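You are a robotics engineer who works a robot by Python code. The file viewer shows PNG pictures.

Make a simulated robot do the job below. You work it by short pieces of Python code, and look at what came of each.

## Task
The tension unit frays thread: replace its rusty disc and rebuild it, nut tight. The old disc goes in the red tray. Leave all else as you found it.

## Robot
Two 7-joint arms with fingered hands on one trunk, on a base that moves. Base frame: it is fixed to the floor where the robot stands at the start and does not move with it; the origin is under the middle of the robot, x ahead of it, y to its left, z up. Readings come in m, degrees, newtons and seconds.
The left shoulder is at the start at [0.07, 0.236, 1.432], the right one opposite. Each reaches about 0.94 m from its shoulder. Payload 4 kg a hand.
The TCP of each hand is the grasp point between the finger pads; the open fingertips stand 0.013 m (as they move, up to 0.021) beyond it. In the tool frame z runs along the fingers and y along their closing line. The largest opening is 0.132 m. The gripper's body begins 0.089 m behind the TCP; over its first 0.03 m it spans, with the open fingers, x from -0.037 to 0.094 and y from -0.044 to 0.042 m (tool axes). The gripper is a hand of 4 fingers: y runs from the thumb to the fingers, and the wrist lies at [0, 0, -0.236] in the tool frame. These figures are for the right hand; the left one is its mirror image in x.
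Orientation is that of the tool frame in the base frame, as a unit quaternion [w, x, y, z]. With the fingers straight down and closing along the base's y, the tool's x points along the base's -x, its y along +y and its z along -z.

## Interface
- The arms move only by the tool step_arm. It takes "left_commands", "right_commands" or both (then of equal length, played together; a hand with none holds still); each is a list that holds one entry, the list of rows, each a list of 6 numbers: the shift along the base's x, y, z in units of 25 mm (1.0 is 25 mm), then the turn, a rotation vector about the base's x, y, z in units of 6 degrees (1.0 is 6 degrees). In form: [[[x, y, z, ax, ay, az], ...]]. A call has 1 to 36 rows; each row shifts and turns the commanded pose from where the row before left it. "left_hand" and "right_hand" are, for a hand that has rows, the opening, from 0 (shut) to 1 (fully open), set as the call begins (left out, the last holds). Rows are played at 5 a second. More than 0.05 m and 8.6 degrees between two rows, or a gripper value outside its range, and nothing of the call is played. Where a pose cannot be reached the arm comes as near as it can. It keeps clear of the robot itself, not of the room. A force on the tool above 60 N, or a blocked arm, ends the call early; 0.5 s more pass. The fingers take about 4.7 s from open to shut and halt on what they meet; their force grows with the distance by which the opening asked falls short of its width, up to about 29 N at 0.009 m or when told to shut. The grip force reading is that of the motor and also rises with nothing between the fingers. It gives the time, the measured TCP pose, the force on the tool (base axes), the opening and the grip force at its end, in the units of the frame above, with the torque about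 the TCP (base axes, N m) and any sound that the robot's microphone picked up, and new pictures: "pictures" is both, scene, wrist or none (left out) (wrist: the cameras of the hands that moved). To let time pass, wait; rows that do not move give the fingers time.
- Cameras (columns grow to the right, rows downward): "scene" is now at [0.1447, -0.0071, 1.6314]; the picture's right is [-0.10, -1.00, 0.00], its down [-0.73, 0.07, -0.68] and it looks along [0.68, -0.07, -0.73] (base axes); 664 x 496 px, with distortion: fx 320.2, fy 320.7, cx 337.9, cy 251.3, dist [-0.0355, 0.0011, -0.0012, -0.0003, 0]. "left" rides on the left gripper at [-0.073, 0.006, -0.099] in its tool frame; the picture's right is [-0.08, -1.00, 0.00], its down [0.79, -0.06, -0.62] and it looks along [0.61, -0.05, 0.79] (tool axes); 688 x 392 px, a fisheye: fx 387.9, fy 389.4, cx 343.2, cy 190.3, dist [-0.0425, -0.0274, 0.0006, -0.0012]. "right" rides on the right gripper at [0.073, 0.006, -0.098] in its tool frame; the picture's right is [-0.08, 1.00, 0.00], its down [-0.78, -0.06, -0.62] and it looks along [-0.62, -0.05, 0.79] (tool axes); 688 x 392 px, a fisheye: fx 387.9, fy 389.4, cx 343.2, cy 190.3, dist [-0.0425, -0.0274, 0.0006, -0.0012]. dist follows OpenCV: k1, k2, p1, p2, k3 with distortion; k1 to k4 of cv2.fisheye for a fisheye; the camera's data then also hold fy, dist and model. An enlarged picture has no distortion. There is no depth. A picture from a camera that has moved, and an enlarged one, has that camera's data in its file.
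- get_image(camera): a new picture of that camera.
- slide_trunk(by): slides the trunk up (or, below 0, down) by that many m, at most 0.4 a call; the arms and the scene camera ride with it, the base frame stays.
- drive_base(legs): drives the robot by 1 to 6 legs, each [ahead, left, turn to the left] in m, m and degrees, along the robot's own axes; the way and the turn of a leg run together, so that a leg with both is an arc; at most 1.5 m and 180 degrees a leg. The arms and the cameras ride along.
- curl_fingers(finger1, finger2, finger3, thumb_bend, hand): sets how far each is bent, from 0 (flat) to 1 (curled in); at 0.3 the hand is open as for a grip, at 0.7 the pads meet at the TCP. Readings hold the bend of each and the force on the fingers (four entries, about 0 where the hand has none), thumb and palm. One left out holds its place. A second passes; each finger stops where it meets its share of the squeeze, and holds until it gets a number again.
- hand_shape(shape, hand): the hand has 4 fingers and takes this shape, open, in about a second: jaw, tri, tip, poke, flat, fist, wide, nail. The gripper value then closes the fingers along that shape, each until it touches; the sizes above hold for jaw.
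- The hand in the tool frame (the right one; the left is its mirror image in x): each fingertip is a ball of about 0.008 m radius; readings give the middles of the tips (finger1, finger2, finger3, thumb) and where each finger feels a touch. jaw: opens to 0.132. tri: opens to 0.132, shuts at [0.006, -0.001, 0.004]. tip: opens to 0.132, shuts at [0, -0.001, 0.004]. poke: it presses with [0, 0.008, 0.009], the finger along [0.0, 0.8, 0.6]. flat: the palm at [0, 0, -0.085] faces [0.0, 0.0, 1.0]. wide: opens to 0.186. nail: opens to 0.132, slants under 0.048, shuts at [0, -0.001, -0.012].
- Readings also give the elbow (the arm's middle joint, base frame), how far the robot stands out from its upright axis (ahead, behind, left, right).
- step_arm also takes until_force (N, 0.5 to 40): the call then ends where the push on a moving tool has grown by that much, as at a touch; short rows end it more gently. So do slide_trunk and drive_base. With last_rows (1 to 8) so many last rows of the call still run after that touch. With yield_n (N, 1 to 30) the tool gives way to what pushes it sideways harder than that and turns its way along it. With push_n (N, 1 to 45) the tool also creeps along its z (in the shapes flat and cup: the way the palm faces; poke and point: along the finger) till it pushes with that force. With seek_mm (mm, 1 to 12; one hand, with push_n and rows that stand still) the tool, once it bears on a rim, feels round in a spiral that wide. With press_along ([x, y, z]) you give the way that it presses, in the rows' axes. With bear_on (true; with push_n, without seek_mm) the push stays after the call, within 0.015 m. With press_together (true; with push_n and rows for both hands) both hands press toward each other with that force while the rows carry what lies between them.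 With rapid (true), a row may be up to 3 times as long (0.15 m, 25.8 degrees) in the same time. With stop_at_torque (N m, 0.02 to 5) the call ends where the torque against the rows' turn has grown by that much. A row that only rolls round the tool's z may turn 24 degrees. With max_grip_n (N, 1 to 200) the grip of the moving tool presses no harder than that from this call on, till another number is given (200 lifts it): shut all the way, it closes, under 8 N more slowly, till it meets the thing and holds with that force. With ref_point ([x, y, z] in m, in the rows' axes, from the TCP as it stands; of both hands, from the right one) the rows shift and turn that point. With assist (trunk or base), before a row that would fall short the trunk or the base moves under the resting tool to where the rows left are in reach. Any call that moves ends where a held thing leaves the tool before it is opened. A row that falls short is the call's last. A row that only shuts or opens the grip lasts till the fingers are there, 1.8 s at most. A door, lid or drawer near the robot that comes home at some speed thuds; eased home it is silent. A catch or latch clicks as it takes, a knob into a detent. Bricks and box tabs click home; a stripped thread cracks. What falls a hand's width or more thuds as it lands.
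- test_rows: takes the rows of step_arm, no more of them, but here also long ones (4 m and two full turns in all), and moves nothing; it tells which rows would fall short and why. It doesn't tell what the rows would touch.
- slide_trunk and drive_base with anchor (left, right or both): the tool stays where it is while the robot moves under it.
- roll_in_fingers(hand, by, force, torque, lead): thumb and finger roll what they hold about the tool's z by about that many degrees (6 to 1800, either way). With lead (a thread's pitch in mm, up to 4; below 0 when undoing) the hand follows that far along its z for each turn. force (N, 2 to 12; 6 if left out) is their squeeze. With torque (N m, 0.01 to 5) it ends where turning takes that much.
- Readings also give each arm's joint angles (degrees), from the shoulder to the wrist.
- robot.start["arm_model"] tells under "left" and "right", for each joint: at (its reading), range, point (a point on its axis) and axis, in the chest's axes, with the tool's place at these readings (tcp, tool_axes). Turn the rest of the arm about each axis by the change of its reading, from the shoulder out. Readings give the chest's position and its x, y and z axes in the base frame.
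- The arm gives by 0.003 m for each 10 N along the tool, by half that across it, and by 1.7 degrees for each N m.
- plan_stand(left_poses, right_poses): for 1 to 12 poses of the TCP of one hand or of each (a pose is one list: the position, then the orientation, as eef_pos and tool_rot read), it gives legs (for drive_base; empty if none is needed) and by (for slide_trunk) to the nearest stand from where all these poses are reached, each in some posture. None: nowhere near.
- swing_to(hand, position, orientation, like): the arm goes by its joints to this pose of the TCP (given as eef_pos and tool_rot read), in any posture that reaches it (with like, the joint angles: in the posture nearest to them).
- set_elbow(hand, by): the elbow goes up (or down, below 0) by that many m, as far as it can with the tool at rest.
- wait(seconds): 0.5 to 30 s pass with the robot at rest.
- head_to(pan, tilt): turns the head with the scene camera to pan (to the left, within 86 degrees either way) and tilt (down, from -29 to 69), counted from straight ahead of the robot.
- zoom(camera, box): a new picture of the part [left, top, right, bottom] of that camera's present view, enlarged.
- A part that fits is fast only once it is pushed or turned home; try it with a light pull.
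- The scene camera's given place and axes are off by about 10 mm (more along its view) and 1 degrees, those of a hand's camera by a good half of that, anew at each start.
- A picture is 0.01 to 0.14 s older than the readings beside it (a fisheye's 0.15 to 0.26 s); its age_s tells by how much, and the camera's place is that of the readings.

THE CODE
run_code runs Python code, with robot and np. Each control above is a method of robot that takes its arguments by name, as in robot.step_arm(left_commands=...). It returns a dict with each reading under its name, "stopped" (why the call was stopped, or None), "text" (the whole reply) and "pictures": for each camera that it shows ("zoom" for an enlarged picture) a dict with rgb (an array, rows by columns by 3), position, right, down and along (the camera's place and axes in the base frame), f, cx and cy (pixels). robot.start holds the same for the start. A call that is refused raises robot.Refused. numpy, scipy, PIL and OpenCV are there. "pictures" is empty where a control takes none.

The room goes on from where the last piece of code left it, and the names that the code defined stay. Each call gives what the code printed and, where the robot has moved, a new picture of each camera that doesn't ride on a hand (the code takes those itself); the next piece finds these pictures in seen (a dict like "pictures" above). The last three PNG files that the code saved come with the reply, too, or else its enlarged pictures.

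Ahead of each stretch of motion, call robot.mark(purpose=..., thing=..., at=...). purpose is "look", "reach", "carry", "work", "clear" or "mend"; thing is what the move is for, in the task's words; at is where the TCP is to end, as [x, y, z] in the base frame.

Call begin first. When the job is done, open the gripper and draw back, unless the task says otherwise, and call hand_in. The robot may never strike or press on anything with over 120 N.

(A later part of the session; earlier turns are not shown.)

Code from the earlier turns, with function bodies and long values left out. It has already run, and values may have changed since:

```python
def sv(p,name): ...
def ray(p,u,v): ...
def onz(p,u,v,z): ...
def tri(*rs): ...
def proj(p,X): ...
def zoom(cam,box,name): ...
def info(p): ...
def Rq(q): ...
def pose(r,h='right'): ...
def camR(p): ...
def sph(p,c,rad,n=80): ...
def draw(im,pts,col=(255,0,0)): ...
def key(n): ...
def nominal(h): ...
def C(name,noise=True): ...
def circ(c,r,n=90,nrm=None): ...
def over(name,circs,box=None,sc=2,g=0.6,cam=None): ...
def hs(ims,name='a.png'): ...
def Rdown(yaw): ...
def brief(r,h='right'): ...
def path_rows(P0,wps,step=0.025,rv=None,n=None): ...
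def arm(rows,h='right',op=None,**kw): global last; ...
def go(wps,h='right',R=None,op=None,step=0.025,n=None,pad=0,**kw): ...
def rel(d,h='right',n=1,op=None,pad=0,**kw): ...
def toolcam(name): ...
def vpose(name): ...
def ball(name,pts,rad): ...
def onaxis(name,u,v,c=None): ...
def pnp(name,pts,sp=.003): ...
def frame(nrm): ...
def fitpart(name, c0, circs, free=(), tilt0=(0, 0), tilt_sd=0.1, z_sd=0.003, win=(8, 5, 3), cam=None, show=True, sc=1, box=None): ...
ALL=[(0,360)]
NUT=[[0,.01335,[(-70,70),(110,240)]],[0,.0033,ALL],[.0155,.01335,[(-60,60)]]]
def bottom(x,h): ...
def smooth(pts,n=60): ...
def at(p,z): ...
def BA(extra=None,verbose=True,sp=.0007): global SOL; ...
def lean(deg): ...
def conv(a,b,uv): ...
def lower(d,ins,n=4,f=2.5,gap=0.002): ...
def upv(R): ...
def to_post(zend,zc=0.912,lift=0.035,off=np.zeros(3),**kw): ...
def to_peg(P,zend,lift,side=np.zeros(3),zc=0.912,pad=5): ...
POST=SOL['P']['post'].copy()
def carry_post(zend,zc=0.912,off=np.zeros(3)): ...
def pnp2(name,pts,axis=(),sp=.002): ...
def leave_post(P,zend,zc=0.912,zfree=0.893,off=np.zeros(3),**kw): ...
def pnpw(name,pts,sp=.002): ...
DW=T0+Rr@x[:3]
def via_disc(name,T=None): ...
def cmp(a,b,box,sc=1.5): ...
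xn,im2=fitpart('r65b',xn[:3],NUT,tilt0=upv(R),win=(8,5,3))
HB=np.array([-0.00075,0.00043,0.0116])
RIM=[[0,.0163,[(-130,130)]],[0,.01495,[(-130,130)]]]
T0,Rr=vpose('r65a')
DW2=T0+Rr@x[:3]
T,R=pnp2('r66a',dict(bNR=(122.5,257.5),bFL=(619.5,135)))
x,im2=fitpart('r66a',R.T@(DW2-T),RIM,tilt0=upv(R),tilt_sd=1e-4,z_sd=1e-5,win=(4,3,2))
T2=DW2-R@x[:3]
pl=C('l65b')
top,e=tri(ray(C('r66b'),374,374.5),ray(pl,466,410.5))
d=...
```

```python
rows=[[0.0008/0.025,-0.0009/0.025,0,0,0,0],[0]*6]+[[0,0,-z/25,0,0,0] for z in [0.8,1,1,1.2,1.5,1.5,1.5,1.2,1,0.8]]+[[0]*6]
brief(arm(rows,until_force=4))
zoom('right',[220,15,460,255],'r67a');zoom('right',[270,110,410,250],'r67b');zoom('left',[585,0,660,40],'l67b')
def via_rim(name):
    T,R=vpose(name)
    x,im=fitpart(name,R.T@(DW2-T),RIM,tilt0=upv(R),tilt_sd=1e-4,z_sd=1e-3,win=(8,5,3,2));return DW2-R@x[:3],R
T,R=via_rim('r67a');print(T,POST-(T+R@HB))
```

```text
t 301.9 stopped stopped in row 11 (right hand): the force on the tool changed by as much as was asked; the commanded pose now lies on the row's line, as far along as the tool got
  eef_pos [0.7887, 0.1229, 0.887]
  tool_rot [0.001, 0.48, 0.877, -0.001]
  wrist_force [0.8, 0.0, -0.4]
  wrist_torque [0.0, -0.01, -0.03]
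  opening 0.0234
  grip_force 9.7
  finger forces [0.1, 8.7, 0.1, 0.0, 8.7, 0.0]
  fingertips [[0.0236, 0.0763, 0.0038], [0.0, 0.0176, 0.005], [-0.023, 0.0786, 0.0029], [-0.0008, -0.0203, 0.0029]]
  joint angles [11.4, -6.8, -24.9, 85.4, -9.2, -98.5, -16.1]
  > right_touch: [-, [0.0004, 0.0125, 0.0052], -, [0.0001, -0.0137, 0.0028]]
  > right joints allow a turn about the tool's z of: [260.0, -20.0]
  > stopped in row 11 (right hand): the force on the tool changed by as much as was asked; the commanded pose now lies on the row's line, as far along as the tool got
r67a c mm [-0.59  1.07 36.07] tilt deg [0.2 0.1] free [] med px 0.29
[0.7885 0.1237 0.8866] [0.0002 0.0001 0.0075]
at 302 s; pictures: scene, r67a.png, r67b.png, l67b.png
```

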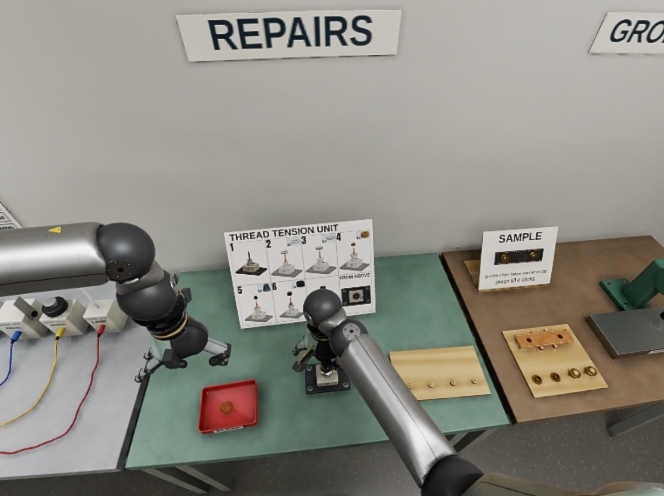

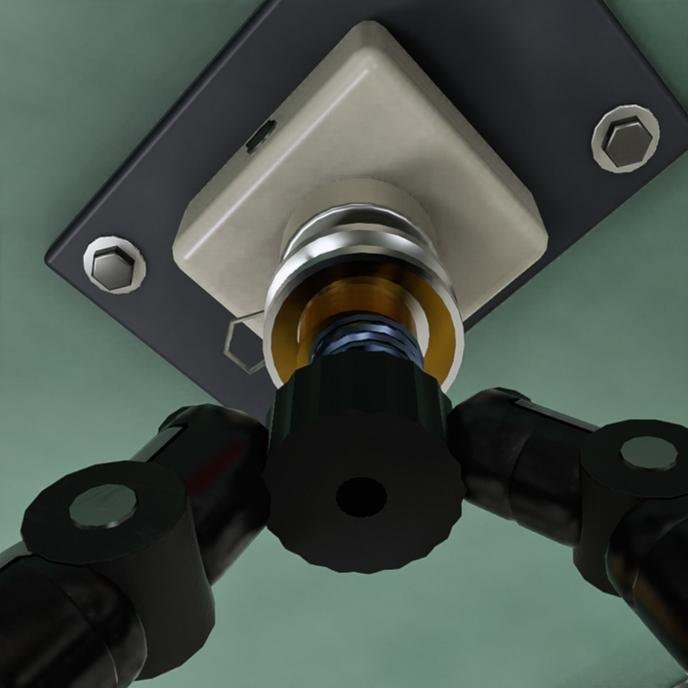

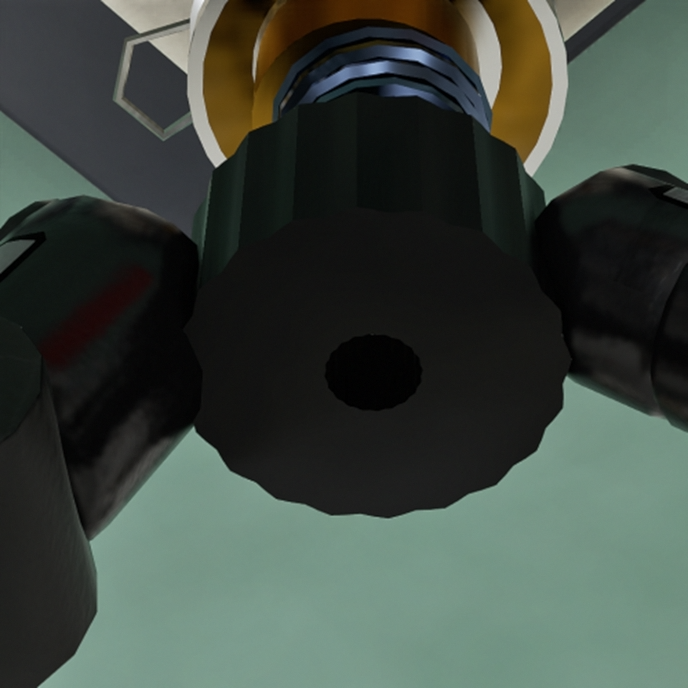

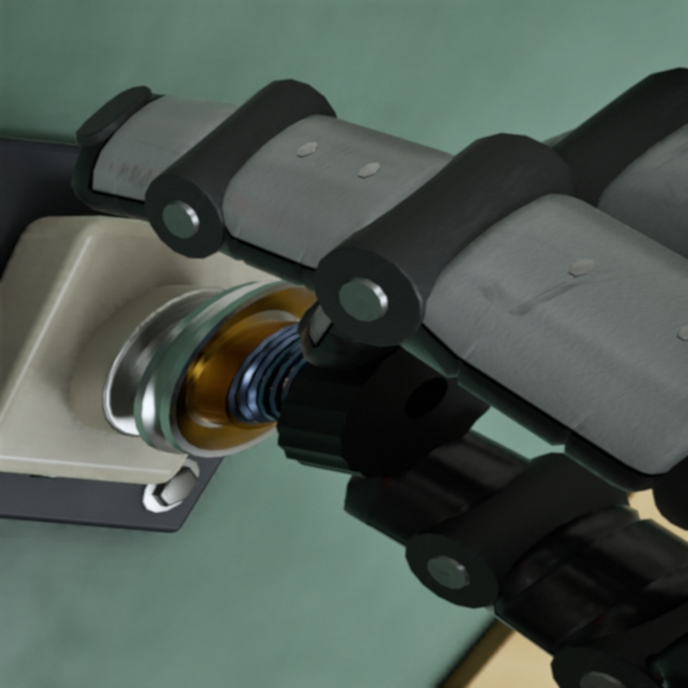

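```python
robot.mark(purpose='work',thing='nut (screw tight)',at=[POST[0],POST[1],0.883])
last=robot.roll_in_fingers(hand='right',by=1800,lead=1.0,force=8,torque=0.15);brief(last)
zoom('right',[200,0,490,290],'r68a');zoom('right',[270,110,410,250],'r68b');zoom('left',[585,0,660,40],'l68b')
```

```text
t 368.1 stopped None
  eef_pos [0.7901, 0.1249, 0.8847]
  tool_rot [0.001, -0.511, 0.86, 0.0]
  wrist_force [-0.3, 0.8, -0.3]
  wrist_torque [-0.03, 0.01, 0.01]
  opening 0.0313
  grip_force 0.0
  finger forces [0.1, 0.0, 0.1, 0.1, 0.1, 0.0]
  fingertips [[0.0228, 0.1007, -0.0106], [-0.0006, 0.0242, 0.0059], [-0.0233, 0.0984, -0.0096], [0.0008, -0.026, 0.0033]]
  joint angles [23.7, -7.1, -47.4, 70.1, 85.1, -102.7, 151.9]
  > fingers rolled: 1320.0
  > strokes: 8
at 368 s; pictures: scene, r68a.png, r68b.png, l68b.png
```

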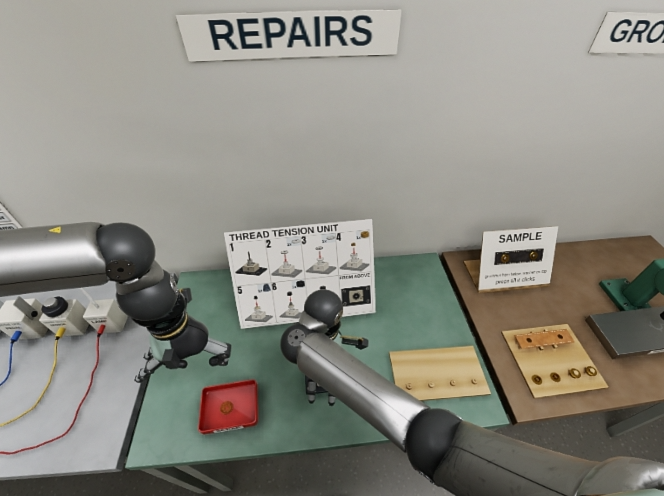

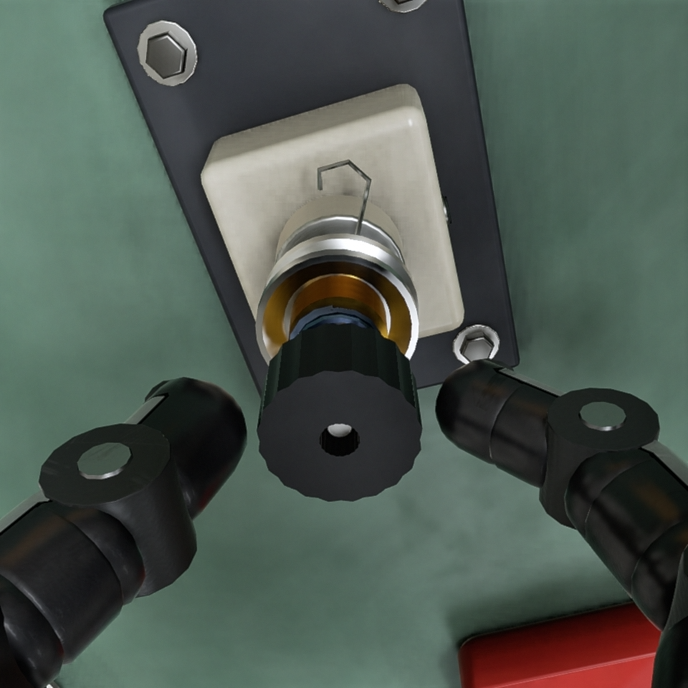

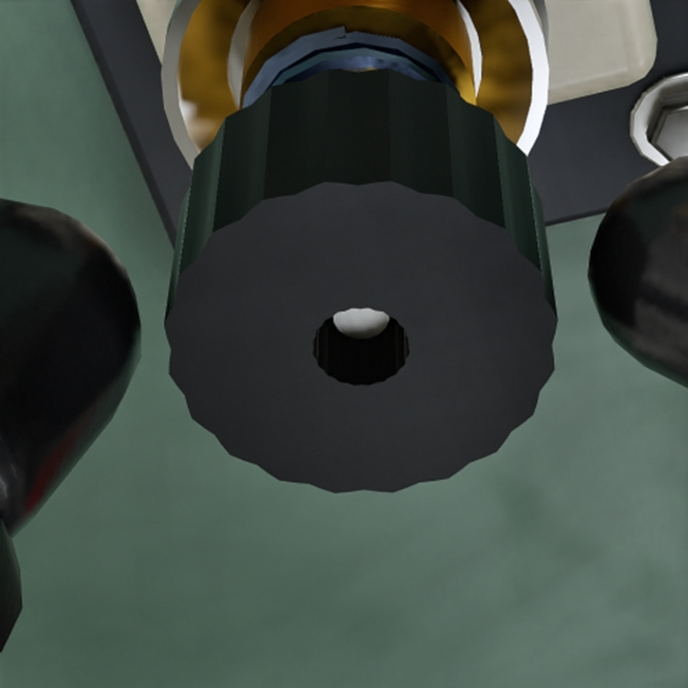

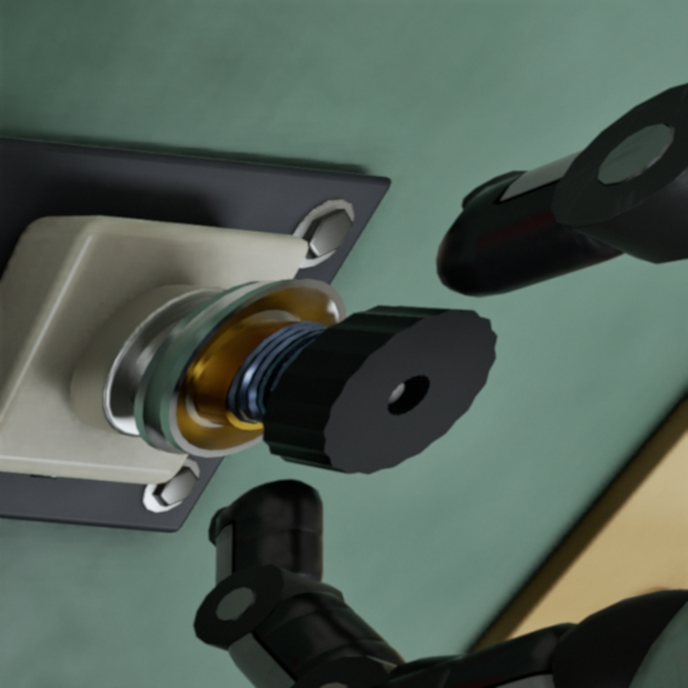

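```python
print(tri(ray(C('l65b'),408.5,394.5),(POST,np.array([0,0,1.])))[0]-POST, SOL['P']['nut']-POST)
last=robot.roll_in_fingers(hand='right',by=540,lead=1.0,force=8,torque=0.15);brief(last)
zoom('right',[200,0,490,290],'r69a');zoom('right',[270,110,410,250],'r69b');zoom('left',[585,0,660,40],'l69b')
```

```text
[ 0.     -0.      0.0037] [-0.0002  0.0001  0.0035]
t 399.7 stopped the twist at the wrist rose to the torque asked for
  eef_pos [0.7904, 0.125, 0.8852]
  tool_rot [-0.004, 0.986, 0.167, 0.004]
  wrist_force [-0.7, -0.4, -0.4]
  wrist_torque [-0.03, 0.06, 0.01]
  opening 0.031
  grip_force 0.1
  finger forces [0.0, 0.1, 0.1, 0.0, 0.0, 0.0]
  fingertips [[0.0228, 0.0933, -0.0038], [-0.0003, 0.0228, 0.0048], [-0.0235, 0.0935, -0.0044], [-0.0004, -0.0246, 0.0041]]
  joint angles [13.1, -5.1, -33.7, 84.3, 25.7, -98.1, 60.9]
  > fingers rolled: 274.0
  > strokes: 4
  > stopped: the twist at the wrist rose to the torque asked for
at 400 s; pictures: scene, r69a.png, r69b.png, l69b.png
```

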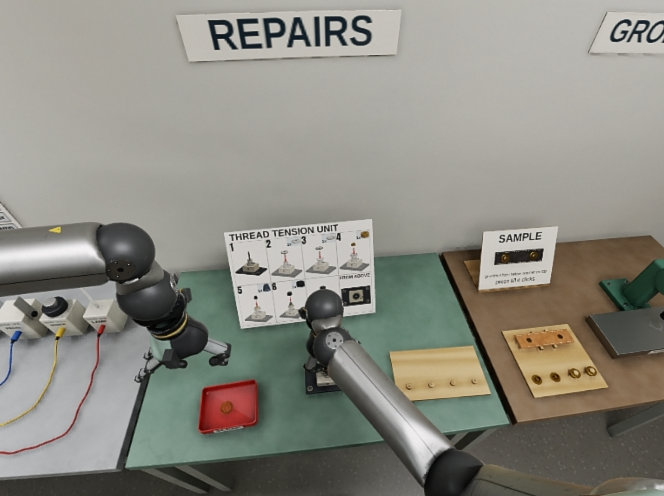

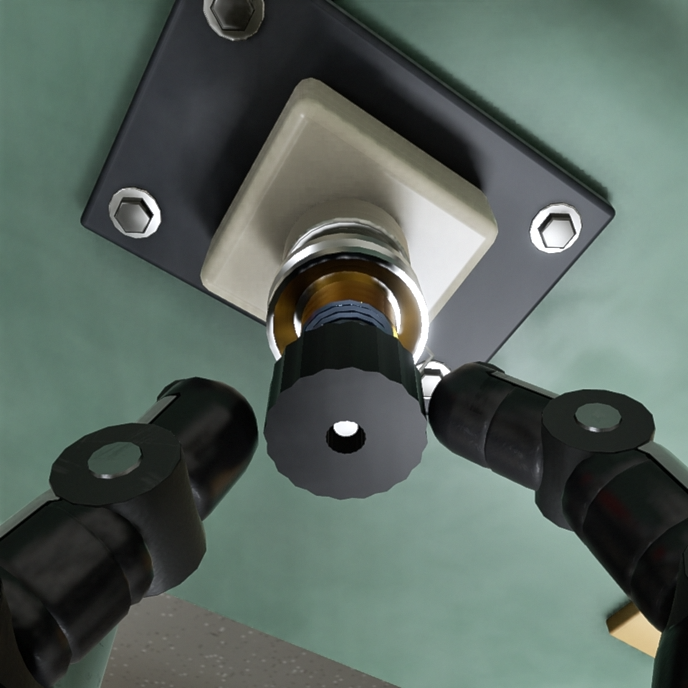

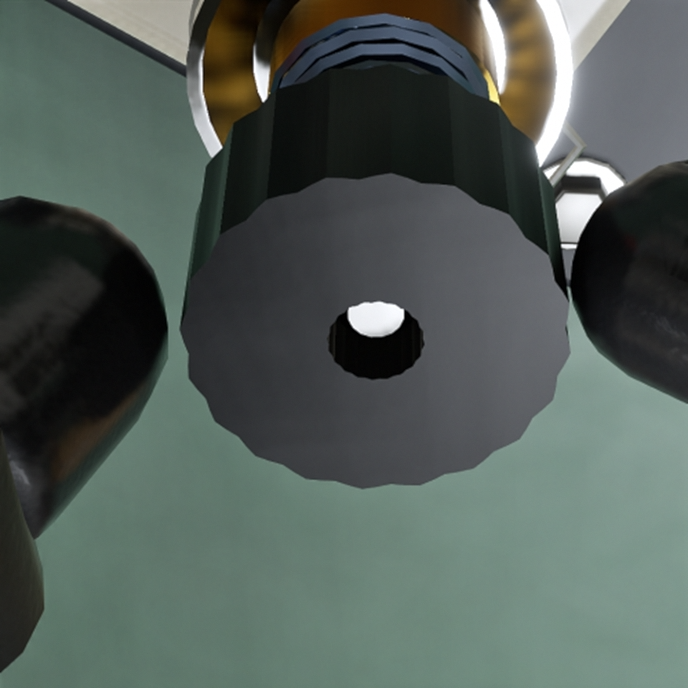

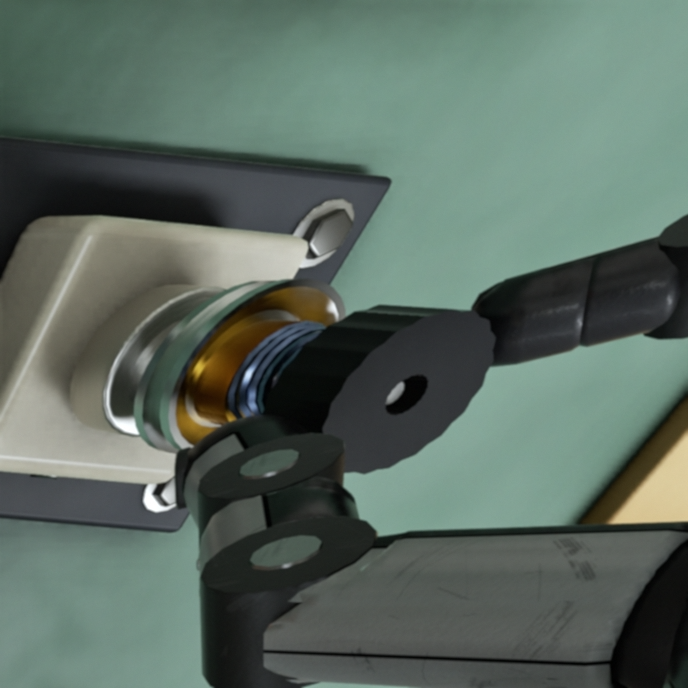

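```python
print(last['text'][-400:])
ims=[]
for n,c,pc in [('r4nut',(385,353.5),(385,327)),('r5nut',(370.5,348),(371,315)),('r68b',(361,346),(361,316)),('r69b',(376,340),(376,315))]:
    R=camR(C(n))@camR(toolcam(n)).T
    xn_,im=fitpart(n,onz(toolcam(n),*c,-0.002),[[0,.01335,ALL],[0,.0033,[(60,300)]]],tilt0=upv(R),tilt_sd=1e-4)
    xp,im=fitpart(n,onz(toolcam(n),*pc,xn_[2]+0.003),[[0,.002,[(80,280)]]],tilt0=upv(R),tilt_sd=1e-4,z_sd=1e-5,win=(5,3,2),sc=3,box=[int(c[0])-60,int(c[1])-60,int(c[0])+60,int(c[1])+60]);ims.append(im)
    p=toolcam(n);X,e=tri(ray(p,*proj(p,xp[:3])),(xn_[:3],R.T@np.array([0,0,-1.])));print('   depth mm',1000*np.linalg.norm(X-xn_[:3]))
hs(ims,'g.png')
```

```text
.0565, 1.1015]
trunk travel left (down, up): [-0.912, 0.028]
robot x, y, heading: [0.3299, 0.2896, -18.1]
stands out: [0.578, 0.288, 0.555, 0.296]
chest position: [0.3359, 0.291, 1.4327]
chest axes: [[0.9491, -0.3149, -0.0031], [0.3149, 0.9491, -0.0012], [0.0033, 0.0002, 1.0]]
head pan, tilt: [-5.7, 46.7]
fingers rolled: 274.0
strokes: 4
stopped: the twist at the wrist rose to the torque asked for
r4nut c mm [-0.77  1.45 -1.2 ] tilt deg [-0.1  0.1] free [] med px 1.07
r4nut c mm [-0.6   1.44  1.8 ] tilt deg [-0.1  0.1] free [] med px 0.23
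   depth mm 3.2357558820339443
r5nut c mm [ 0.71  0.53 -2.47] tilt deg [-0.6  0.4] free [] med px 1.01
r5nut c mm [1.58 0.64 0.53] tilt deg [-0.6  0.4] free [] med px 0.22
   depth mm 4.272427551184157
r68b c mm [ 1.26 -0.1  -2.85] tilt deg [0.2 0.1] free [] med px 0.73
r68b c mm [ 1.72 -0.07  0.15] tilt deg [0.2 0.1] free [] med px 0.25
   depth mm 3.6161381423744787
r69b c mm [ 0.95  0.89 -1.86] tilt deg [-0.5  0.4] free [] med px 0.81
r69b c mm [0.99 0.93 1.14] tilt deg [-0.5  0.4] free [] med px 0.25
   depth mm 3.091225937632397
at 400 s; pictures: g.png
```

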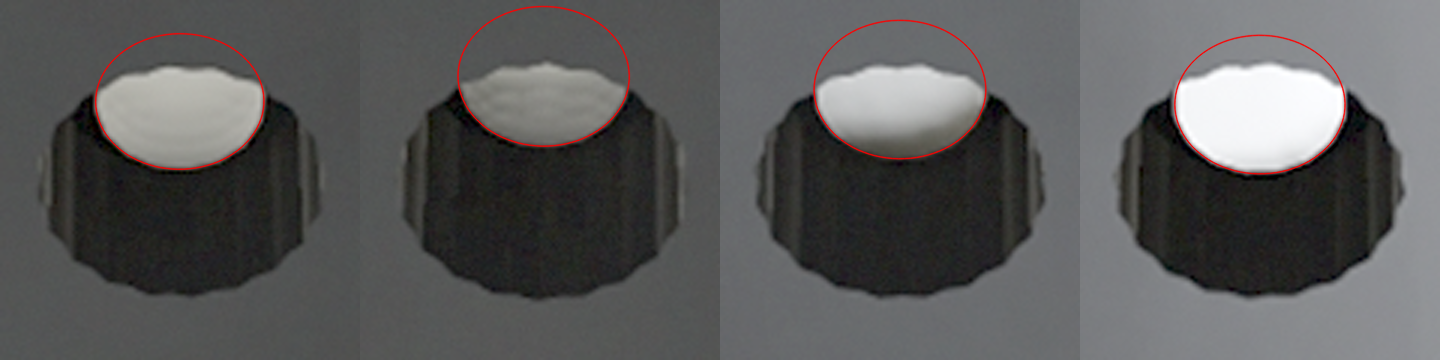

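```python
E=np.array([0.72,0.0,0.98])
robot.mark(purpose='clear',thing='nut',at=list(E))
T,R=pose(last)
rows=[[0]*6]+path_rows(T,[at(T,0.91)]+smooth([at(T,0.91),at(T,0.96),E]),step=0.03)
brief(arm(rows,op=0.08))
zoom('scene',[295,345,361,400],'s70');zoom('left',[570,0,660,45],'l70');zoom('scene',[180,210,520,450],'s70w')
```

```text
t 403.2 stopped None
  eef_pos [0.7183, -0.0017, 0.9789]
  tool_rot [-0.004, 0.986, 0.167, 0.005]
  wrist_force [0.2, -0.3, -0.4]
  wrist_torque [-0.03, 0.02, -0.01]
  opening 0.0782
  grip_force 0.1
  finger forces [0.1, 0.0, 0.1, 0.1, 0.0, 0.1]
  fingertips [[0.0221, 0.1026, -0.0117], [0.0001, 0.0477, 0.005], [-0.0229, 0.1017, -0.0122], [-0.0005, -0.0489, 0.0039]]
  joint angles [4.0, -1.7, -10.3, 111.6, -0.5, -115.3, 63.2]
  > right joints allow a turn about the tool's z of: [110.0, -240.0]
at 403 s; pictures: scene, s70.png, l70.png, s70w.png
```

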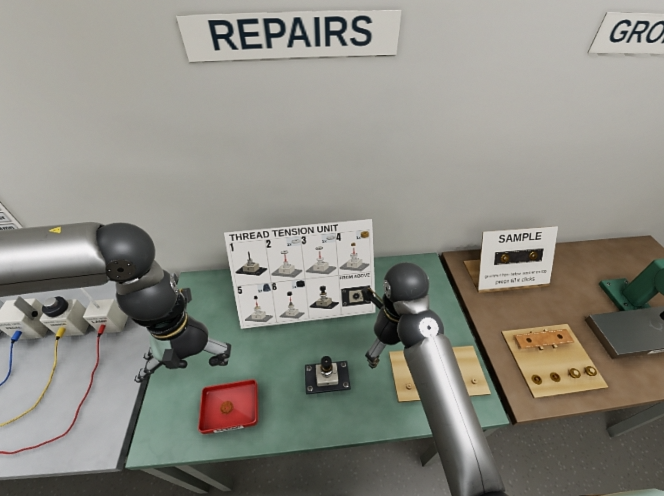

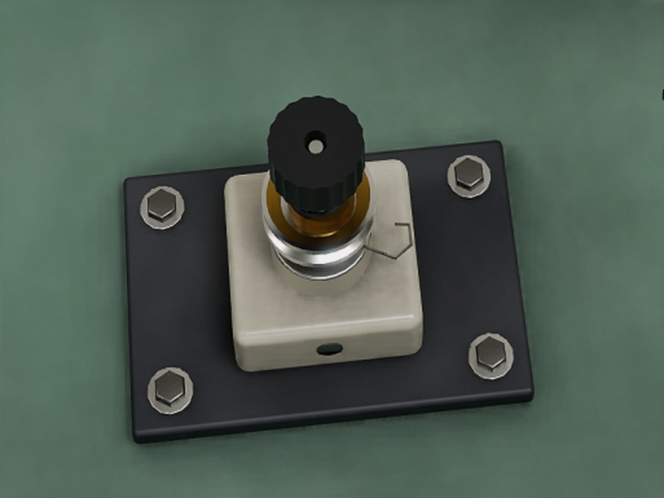

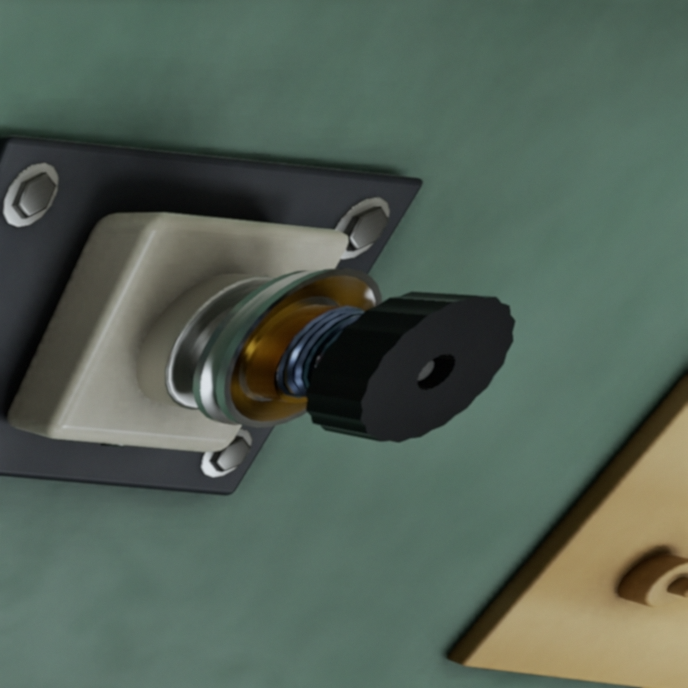

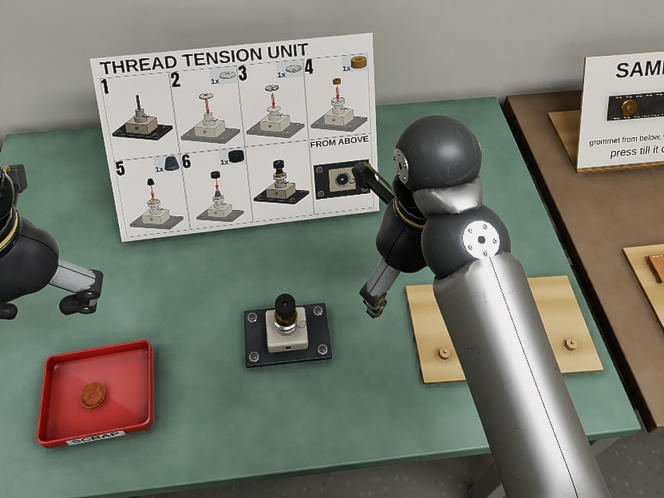

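Request:
hand_in()

```text
Handed in.
```

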